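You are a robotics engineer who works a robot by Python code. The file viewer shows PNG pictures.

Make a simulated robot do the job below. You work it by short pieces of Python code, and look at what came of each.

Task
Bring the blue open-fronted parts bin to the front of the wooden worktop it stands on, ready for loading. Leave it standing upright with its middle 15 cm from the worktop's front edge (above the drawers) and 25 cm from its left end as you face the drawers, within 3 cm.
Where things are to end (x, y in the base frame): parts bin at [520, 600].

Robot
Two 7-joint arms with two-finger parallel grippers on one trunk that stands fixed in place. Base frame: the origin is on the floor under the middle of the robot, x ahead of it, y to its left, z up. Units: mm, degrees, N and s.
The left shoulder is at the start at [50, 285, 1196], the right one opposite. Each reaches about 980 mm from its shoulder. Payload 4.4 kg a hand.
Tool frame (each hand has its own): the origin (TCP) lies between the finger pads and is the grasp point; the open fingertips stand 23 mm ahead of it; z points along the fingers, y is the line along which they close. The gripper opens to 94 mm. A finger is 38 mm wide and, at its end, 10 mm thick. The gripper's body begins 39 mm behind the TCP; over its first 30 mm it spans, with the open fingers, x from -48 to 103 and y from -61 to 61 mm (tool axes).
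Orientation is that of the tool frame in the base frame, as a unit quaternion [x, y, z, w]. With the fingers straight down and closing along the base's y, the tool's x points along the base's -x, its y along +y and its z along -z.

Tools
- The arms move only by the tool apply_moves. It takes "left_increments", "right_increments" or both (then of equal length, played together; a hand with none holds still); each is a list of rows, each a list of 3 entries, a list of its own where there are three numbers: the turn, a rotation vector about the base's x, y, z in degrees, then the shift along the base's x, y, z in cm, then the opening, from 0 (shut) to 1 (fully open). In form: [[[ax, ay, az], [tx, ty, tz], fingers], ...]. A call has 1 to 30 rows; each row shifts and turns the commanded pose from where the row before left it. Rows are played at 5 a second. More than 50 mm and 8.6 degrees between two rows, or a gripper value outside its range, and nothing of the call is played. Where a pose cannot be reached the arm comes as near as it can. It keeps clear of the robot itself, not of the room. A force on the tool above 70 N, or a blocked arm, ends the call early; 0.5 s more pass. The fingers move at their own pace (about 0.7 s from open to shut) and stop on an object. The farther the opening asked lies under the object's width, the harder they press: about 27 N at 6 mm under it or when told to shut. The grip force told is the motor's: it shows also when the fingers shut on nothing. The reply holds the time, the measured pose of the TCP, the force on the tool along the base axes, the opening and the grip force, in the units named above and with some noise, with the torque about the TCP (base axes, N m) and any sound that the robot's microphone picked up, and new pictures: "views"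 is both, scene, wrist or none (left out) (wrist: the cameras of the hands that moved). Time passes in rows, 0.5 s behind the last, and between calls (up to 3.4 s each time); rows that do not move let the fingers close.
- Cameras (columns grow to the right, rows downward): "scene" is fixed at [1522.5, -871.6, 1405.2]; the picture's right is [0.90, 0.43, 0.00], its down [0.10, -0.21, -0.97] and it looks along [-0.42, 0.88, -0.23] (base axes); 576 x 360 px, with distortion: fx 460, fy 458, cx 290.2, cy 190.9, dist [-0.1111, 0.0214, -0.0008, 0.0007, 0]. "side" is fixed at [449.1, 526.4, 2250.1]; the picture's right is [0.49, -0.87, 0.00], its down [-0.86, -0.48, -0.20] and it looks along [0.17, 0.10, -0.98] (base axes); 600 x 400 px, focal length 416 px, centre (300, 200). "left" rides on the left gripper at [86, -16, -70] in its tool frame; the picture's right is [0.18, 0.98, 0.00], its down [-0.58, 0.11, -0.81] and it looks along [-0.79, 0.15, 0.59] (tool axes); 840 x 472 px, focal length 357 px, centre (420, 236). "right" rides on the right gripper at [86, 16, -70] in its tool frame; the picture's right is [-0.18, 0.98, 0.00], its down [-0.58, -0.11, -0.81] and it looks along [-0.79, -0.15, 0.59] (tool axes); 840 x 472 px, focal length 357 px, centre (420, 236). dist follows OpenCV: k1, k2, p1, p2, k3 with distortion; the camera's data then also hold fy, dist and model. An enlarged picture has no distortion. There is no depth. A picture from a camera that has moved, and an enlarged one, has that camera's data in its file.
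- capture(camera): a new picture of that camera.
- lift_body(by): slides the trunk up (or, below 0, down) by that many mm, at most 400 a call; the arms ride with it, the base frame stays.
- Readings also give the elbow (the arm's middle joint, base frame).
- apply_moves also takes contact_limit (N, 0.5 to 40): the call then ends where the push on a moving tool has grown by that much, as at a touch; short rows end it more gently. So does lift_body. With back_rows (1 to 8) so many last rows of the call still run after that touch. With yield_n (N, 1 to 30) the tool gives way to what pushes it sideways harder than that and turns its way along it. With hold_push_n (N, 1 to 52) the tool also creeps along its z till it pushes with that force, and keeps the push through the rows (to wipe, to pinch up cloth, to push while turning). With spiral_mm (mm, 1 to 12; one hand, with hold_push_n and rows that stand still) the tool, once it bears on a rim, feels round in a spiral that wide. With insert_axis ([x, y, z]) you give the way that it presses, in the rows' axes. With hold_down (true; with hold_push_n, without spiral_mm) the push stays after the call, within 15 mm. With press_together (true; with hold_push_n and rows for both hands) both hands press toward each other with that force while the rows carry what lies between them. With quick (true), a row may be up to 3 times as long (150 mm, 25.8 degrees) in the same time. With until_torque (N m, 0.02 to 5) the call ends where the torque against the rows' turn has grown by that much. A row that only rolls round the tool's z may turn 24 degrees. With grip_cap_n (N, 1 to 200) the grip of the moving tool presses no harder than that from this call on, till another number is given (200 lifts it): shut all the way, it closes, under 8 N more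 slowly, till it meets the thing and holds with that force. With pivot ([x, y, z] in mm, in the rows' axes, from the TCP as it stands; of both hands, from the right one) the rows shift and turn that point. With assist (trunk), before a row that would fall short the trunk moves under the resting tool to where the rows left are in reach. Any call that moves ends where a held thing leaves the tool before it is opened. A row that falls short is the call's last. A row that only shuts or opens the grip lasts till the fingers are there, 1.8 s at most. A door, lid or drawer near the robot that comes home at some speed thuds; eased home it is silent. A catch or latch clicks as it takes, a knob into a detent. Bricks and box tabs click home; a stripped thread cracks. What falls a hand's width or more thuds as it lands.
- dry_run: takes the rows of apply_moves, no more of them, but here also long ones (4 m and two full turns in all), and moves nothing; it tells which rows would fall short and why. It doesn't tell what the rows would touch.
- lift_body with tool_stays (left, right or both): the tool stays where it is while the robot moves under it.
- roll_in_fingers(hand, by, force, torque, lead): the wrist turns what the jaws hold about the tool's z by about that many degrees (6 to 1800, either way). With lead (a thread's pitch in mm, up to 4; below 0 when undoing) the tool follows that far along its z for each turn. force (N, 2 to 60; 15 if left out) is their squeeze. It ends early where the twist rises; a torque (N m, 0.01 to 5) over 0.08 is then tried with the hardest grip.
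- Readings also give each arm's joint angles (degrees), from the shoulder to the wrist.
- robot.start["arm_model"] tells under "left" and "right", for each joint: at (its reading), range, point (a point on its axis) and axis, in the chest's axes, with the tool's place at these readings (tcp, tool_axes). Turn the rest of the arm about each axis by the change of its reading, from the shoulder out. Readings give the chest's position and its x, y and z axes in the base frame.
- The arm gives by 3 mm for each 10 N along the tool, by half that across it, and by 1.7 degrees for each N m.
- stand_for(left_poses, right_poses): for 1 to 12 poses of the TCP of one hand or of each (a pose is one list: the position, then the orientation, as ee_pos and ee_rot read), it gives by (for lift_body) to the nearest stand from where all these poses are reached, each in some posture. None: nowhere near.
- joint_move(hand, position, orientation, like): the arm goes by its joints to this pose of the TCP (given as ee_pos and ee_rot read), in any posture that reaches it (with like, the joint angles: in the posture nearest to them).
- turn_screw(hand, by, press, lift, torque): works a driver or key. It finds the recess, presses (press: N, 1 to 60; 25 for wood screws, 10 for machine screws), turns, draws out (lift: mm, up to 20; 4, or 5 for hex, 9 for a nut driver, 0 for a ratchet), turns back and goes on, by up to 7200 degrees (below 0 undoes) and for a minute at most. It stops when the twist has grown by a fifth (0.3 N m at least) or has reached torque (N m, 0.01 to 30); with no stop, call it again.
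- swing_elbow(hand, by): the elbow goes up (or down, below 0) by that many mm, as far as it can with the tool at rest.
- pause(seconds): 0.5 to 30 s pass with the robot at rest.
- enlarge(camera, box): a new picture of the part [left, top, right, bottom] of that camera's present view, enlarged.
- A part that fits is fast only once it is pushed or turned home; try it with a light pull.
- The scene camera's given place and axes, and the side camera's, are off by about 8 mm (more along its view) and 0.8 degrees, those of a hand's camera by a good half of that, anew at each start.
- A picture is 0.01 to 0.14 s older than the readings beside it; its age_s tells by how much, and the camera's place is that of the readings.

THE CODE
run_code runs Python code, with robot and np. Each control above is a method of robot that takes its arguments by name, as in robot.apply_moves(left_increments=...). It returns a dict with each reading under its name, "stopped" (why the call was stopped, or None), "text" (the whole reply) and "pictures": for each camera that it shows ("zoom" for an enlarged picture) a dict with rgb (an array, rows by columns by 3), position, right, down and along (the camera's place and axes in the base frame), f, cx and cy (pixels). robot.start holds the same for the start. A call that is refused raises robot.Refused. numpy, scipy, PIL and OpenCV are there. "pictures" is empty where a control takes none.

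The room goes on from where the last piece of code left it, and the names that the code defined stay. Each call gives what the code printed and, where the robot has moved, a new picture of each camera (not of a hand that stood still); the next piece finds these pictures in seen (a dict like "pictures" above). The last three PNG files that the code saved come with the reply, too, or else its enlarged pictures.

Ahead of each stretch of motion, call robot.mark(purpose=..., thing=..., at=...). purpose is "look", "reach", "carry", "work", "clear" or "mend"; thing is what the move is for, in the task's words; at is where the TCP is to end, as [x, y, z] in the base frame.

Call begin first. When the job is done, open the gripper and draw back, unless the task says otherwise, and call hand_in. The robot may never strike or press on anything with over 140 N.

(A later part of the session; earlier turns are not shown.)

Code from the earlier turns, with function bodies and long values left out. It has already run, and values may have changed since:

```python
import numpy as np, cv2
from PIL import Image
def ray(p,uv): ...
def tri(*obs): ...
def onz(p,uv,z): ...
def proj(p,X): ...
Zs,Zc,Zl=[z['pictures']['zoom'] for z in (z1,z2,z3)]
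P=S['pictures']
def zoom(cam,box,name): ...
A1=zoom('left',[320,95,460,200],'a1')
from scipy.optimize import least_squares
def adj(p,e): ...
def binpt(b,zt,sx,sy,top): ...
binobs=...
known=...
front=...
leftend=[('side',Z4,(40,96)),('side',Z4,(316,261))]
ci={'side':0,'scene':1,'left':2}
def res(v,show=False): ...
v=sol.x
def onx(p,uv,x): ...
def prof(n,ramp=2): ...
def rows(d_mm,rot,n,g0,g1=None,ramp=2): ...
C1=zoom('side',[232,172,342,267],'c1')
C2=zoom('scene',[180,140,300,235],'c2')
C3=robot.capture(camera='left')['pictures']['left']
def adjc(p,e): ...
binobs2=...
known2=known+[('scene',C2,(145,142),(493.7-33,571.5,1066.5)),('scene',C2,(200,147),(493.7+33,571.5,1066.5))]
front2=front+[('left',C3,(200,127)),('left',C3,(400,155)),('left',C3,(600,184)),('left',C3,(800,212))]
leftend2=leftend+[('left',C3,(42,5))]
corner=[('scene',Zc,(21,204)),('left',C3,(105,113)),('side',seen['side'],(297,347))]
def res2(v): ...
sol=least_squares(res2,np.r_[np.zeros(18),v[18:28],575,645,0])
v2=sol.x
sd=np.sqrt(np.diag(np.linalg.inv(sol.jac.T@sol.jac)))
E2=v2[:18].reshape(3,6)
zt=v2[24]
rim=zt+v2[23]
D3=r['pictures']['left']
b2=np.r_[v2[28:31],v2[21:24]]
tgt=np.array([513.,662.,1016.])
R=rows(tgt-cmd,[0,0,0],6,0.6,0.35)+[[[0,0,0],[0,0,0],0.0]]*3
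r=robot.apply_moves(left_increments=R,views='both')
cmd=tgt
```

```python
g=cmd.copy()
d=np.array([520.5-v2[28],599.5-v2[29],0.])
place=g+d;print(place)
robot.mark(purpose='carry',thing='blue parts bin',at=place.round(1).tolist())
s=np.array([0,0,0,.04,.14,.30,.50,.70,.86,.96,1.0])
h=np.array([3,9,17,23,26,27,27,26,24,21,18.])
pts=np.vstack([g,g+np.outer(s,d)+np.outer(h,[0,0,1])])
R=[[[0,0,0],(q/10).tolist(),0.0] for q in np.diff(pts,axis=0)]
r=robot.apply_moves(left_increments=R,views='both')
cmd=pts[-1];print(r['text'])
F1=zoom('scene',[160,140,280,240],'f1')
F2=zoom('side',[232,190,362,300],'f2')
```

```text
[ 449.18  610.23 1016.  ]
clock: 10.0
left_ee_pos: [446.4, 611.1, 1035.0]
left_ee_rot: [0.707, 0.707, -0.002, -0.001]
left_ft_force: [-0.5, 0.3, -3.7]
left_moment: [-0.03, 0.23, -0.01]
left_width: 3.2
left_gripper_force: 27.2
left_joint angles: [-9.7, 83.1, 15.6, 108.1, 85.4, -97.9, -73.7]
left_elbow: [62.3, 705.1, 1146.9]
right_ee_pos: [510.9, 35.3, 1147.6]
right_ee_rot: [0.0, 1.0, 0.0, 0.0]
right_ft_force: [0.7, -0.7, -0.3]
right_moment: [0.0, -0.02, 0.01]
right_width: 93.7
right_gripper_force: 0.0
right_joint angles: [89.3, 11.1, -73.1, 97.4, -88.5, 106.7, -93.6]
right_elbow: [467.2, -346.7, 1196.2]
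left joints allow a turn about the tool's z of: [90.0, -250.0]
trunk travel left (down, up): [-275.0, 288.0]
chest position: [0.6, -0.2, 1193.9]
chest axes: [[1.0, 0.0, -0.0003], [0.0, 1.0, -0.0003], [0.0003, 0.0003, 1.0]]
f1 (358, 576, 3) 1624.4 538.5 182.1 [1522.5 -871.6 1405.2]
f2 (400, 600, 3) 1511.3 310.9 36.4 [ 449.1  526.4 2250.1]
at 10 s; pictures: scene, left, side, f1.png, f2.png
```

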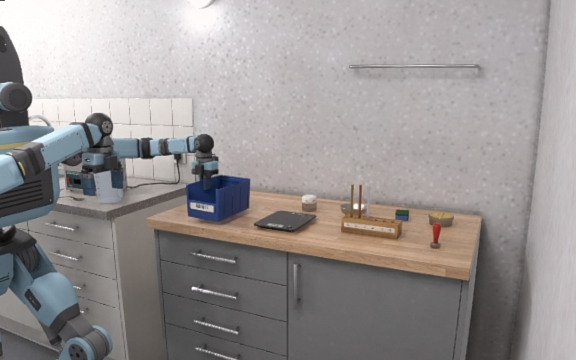

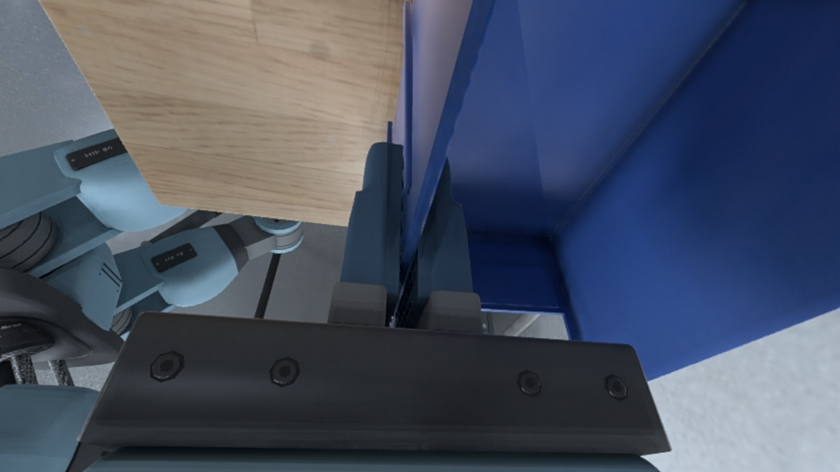

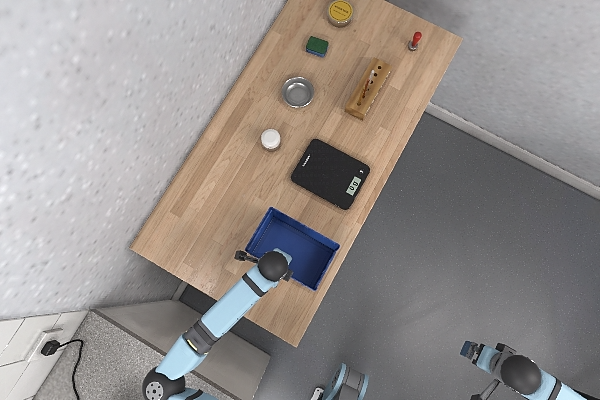

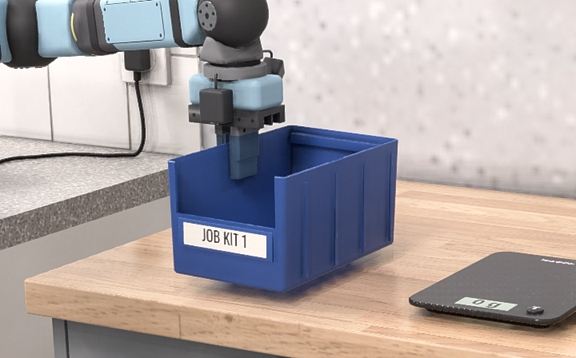

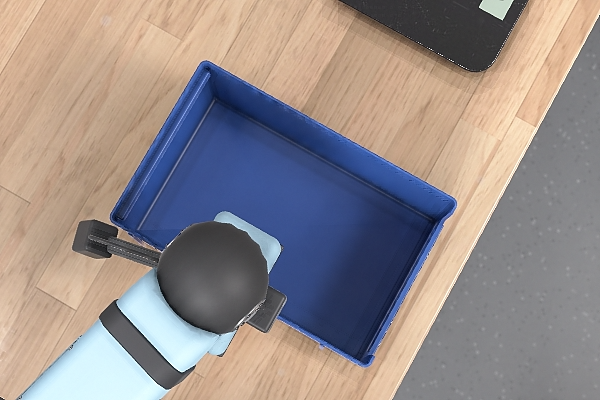

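```python
c=[onz(adjc(F2,E2[0]),uv,rim+z) for uv,z in [((108,220),17),((204,58),13),((459,202),13),((368,369),17)]]
print(c,np.mean(c,0))
tgt=np.array([cmd[0]+1.5,cmd[1],1016.5])
robot.mark(purpose='carry',thing='blue parts bin',at=tgt.round(1).tolist())
r=robot.apply_moves(left_increments=rows(tgt-cmd,[0,0,0],5,0.0,ramp=1)+[[[0,0,0],[0,0,0],0.0]]*2,contact_limit=8,views='both')
cmd=tgt;print(r['text'])
```

```text
[array([ 446. ,  716.7, 1051.6]), array([ 595.2,  716.8, 1047.6]), array([ 594.2,  483.3, 1047.6]), array([ 446.5,  483.5, 1051.6])] [ 520.48  600.08 1049.6 ]
clock: 11.6
left_ee_pos: [449.8, 611.3, 1017.4]
left_ee_rot: [0.707, 0.708, 0.005, 0.003]
left_ft_force: [0.0, -0.2, 0.8]
left_mean force: [-0.21, -0.22, -0.01]
left_moment: [0.04, -0.31, -0.01]
left_width: 3.2
left_gripper_force: 27.3
left_joint angles: [-10.0, 82.5, 13.9, 107.9, 83.9, -95.3, -74.0]
left_elbow: [60.2, 702.1, 1140.5]
right_ee_pos: [510.6, 34.9, 1147.6]
right_ee_rot: [0.0, 1.0, 0.0, 0.0]
right_ft_force: [0.2, -0.5, 0.0]
right_mean force: [0.19, -0.04, 0.17]
right_moment: [0.02, -0.03, -0.01]
right_width: 93.7
right_gripper_force: 0.1
right_joint angles: [89.3, 11.1, -73.1, 97.4, -88.5, 106.7, -93.6]
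right_elbow: [467.2, -346.7, 1196.2]
left joints allow a turn about the tool's z of: [90.0, -250.0]
trunk travel left (down, up): [-275.0, 288.0]
chest position: [0.2, -0.6, 1194.0]
chest axes: [[1.0, 0.0, 0.0001], [0.0, 1.0, 0.0001], [-0.0001, -0.0001, 1.0]]
at 12 s; pictures: scene, left, side
```

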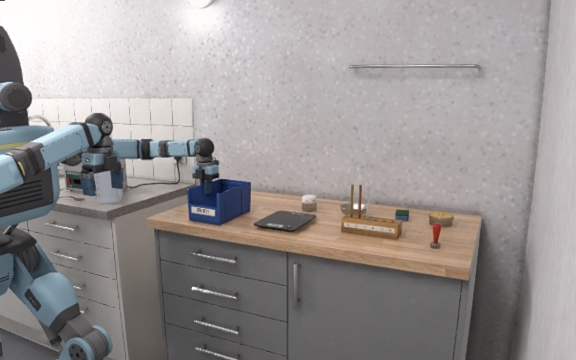

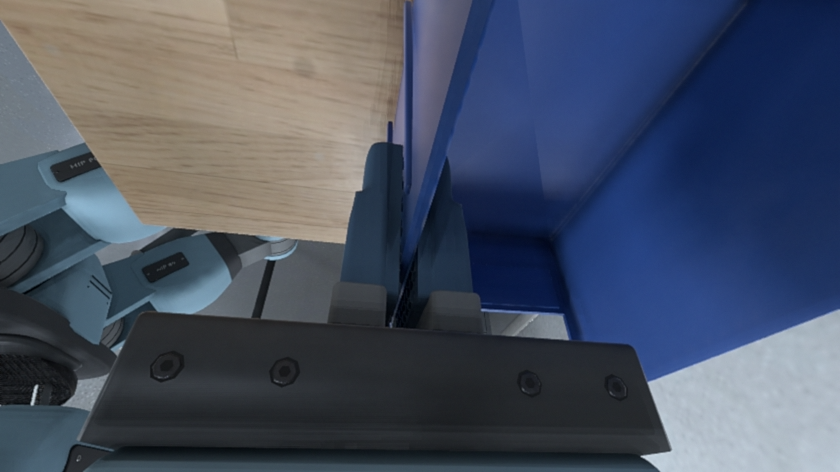

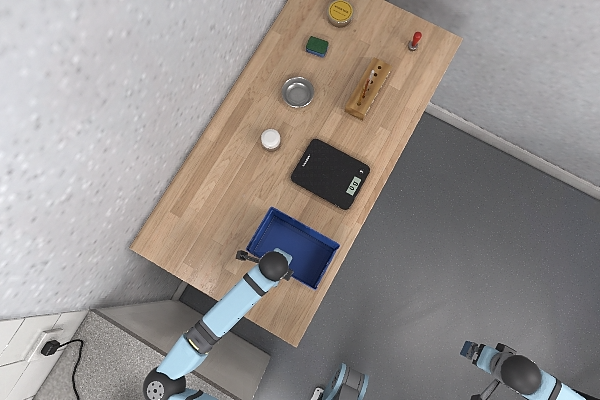

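```python
end=cmd+np.array([-60,-10,160.])
robot.mark(purpose='clear',thing='blue parts bin',at=end.round(1).tolist())
R=[[[0,0,0],[0,0,0],0.6]]*3
for dx,dy,dz,o in [(0,0,8,.7),(0,0,18,.8),(0,0,26,.9),(-4,-1,30,1),(-12,-2,28,1),(-18,-3,24,1),(-17,-3,17,1),(-9,-1,9,1)]:
    R.append([[0,0,0],[dx/10,dy/10,dz/10],o])
r=robot.apply_moves(left_increments=R,views='both')
cmd=end;print(r['text'])
G1=zoom('scene',[140,150,280,240],'g1')
G2=zoom('side',[232,190,362,300],'g2')
```

```text
clock: 15.0
left_ee_pos: [390.0, 601.5, 1177.9]
left_ee_rot: [0.707, 0.707, 0.0, 0.003]
left_ft_force: [-0.4, -1.6, -0.2]
left_moment: [-0.01, 0.0, 0.01]
left_width: 94.1
left_gripper_force: 0.1
left_joint angles: [-34.0, 84.1, 59.5, 112.9, 95.7, -115.0, -70.2]
left_elbow: [40.4, 706.7, 1168.4]
right_ee_pos: [510.7, 35.1, 1147.8]
right_ee_rot: [0.0, 1.0, 0.0, 0.0]
right_ft_force: [-0.5, -0.5, -0.4]
right_moment: [-0.03, 0.01, -0.01]
right_width: 93.7
right_gripper_force: 0.0
right_joint angles: [89.2, 11.1, -73.2, 97.4, -88.6, 106.7, -93.6]
right_elbow: [465.6, -345.7, 1193.6]
left joints allow a turn about the tool's z of: [100.0, -240.0]
trunk travel left (down, up): [-275.0, 288.0]
chest position: [0.3, -0.1, 1195.0]
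chest axes: [[1.0, 0.0, -0.0001], [0.0, 1.0, 0.0001], [0.0001, -0.0001, 1.0]]
g1 (358, 576, 3) 1799.0 605.8 162.5 [1522.5 -871.6 1405.2]
g2 (400, 600, 3) 1511.3 310.9 36.4 [ 449.1  526.4 2250.1]
at 15 s; pictures: scene, left, side, g1.png, g2.png
```

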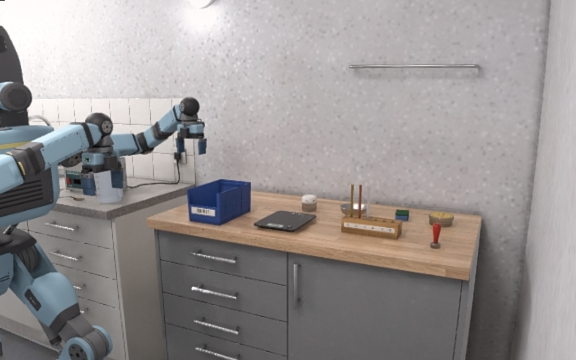

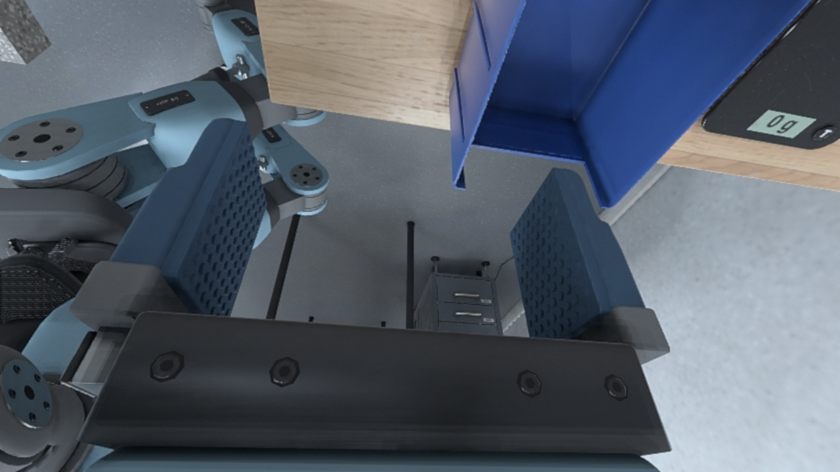

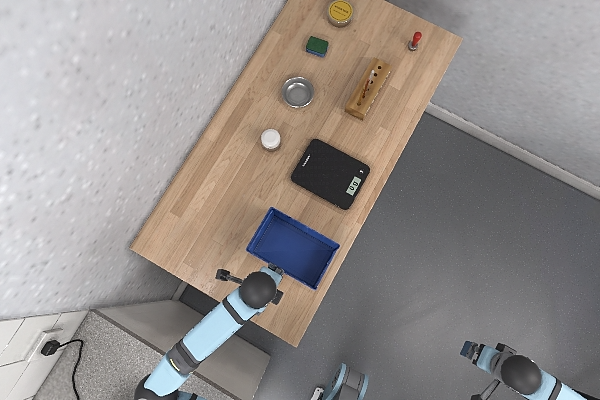

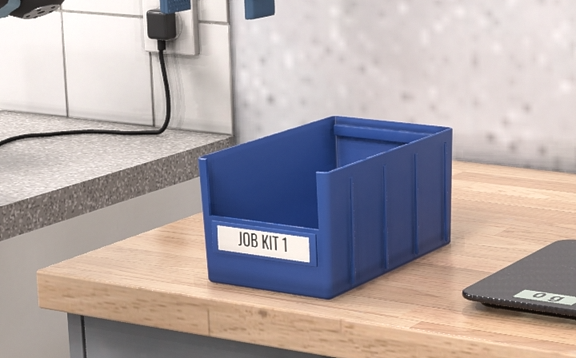

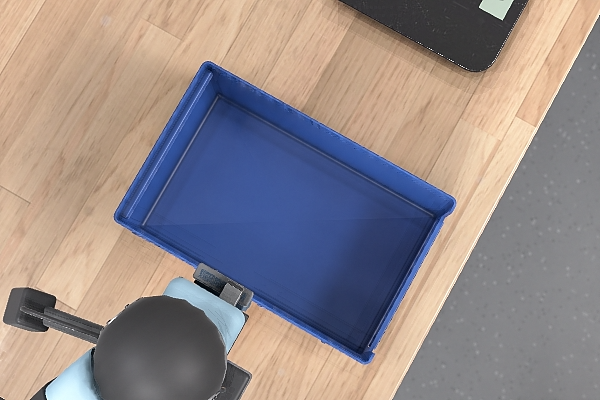

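```python
c=np.array([onz(adjc(G2,E2[0]),uv,rim) for uv in [(112,219),(206,59),(459,201),(368,366)]])
m=c.mean(0);print(c,m)
print('from left end',m[0]-v2[26],'from front edge',m[1]-v2[25]-np.tan(np.radians(v2[27]))*(m[0]-v2[26]))
L=seen['left']
print('hand cam front corners',onz(adjc(L,E2[2]),(453,188),rim),onz(adjc(L,E2[2]),(611,209),rim),'table corner',onz(adjc(L,E2[2]),(270,102),zt))
now=robot.capture(camera='side')['pictures']['side']['rgb']
Image.fromarray(np.hstack([P['side']['rgb'],now])).save('cmp.png')
```

```text
[[ 448.2  717.1 1034.6]
 [ 596.9  717.  1034.6]
 [ 596.5  483.2 1034.6]
 [ 448.4  484.  1034.6]] [ 522.5   600.33 1034.6 ]
from left end 250.4962939929058 from front edge 151.2122465153529
hand cam front corners [ 448.6  485.6 1034.6] [ 594.7  485.5 1034.6] table corner [269.6 451.9 911.2]
at 15 s; pictures: cmp.png
```

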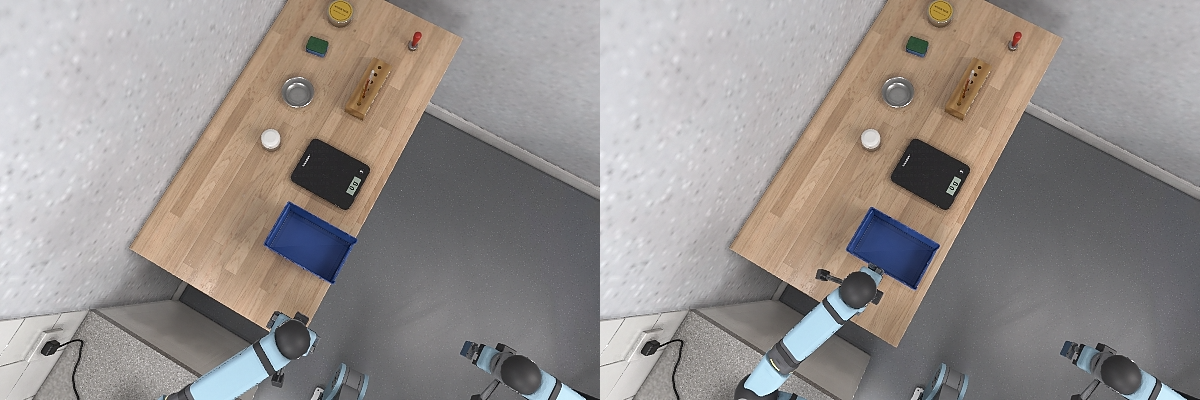

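Request:
hand_in()

```text
Handed in.
```

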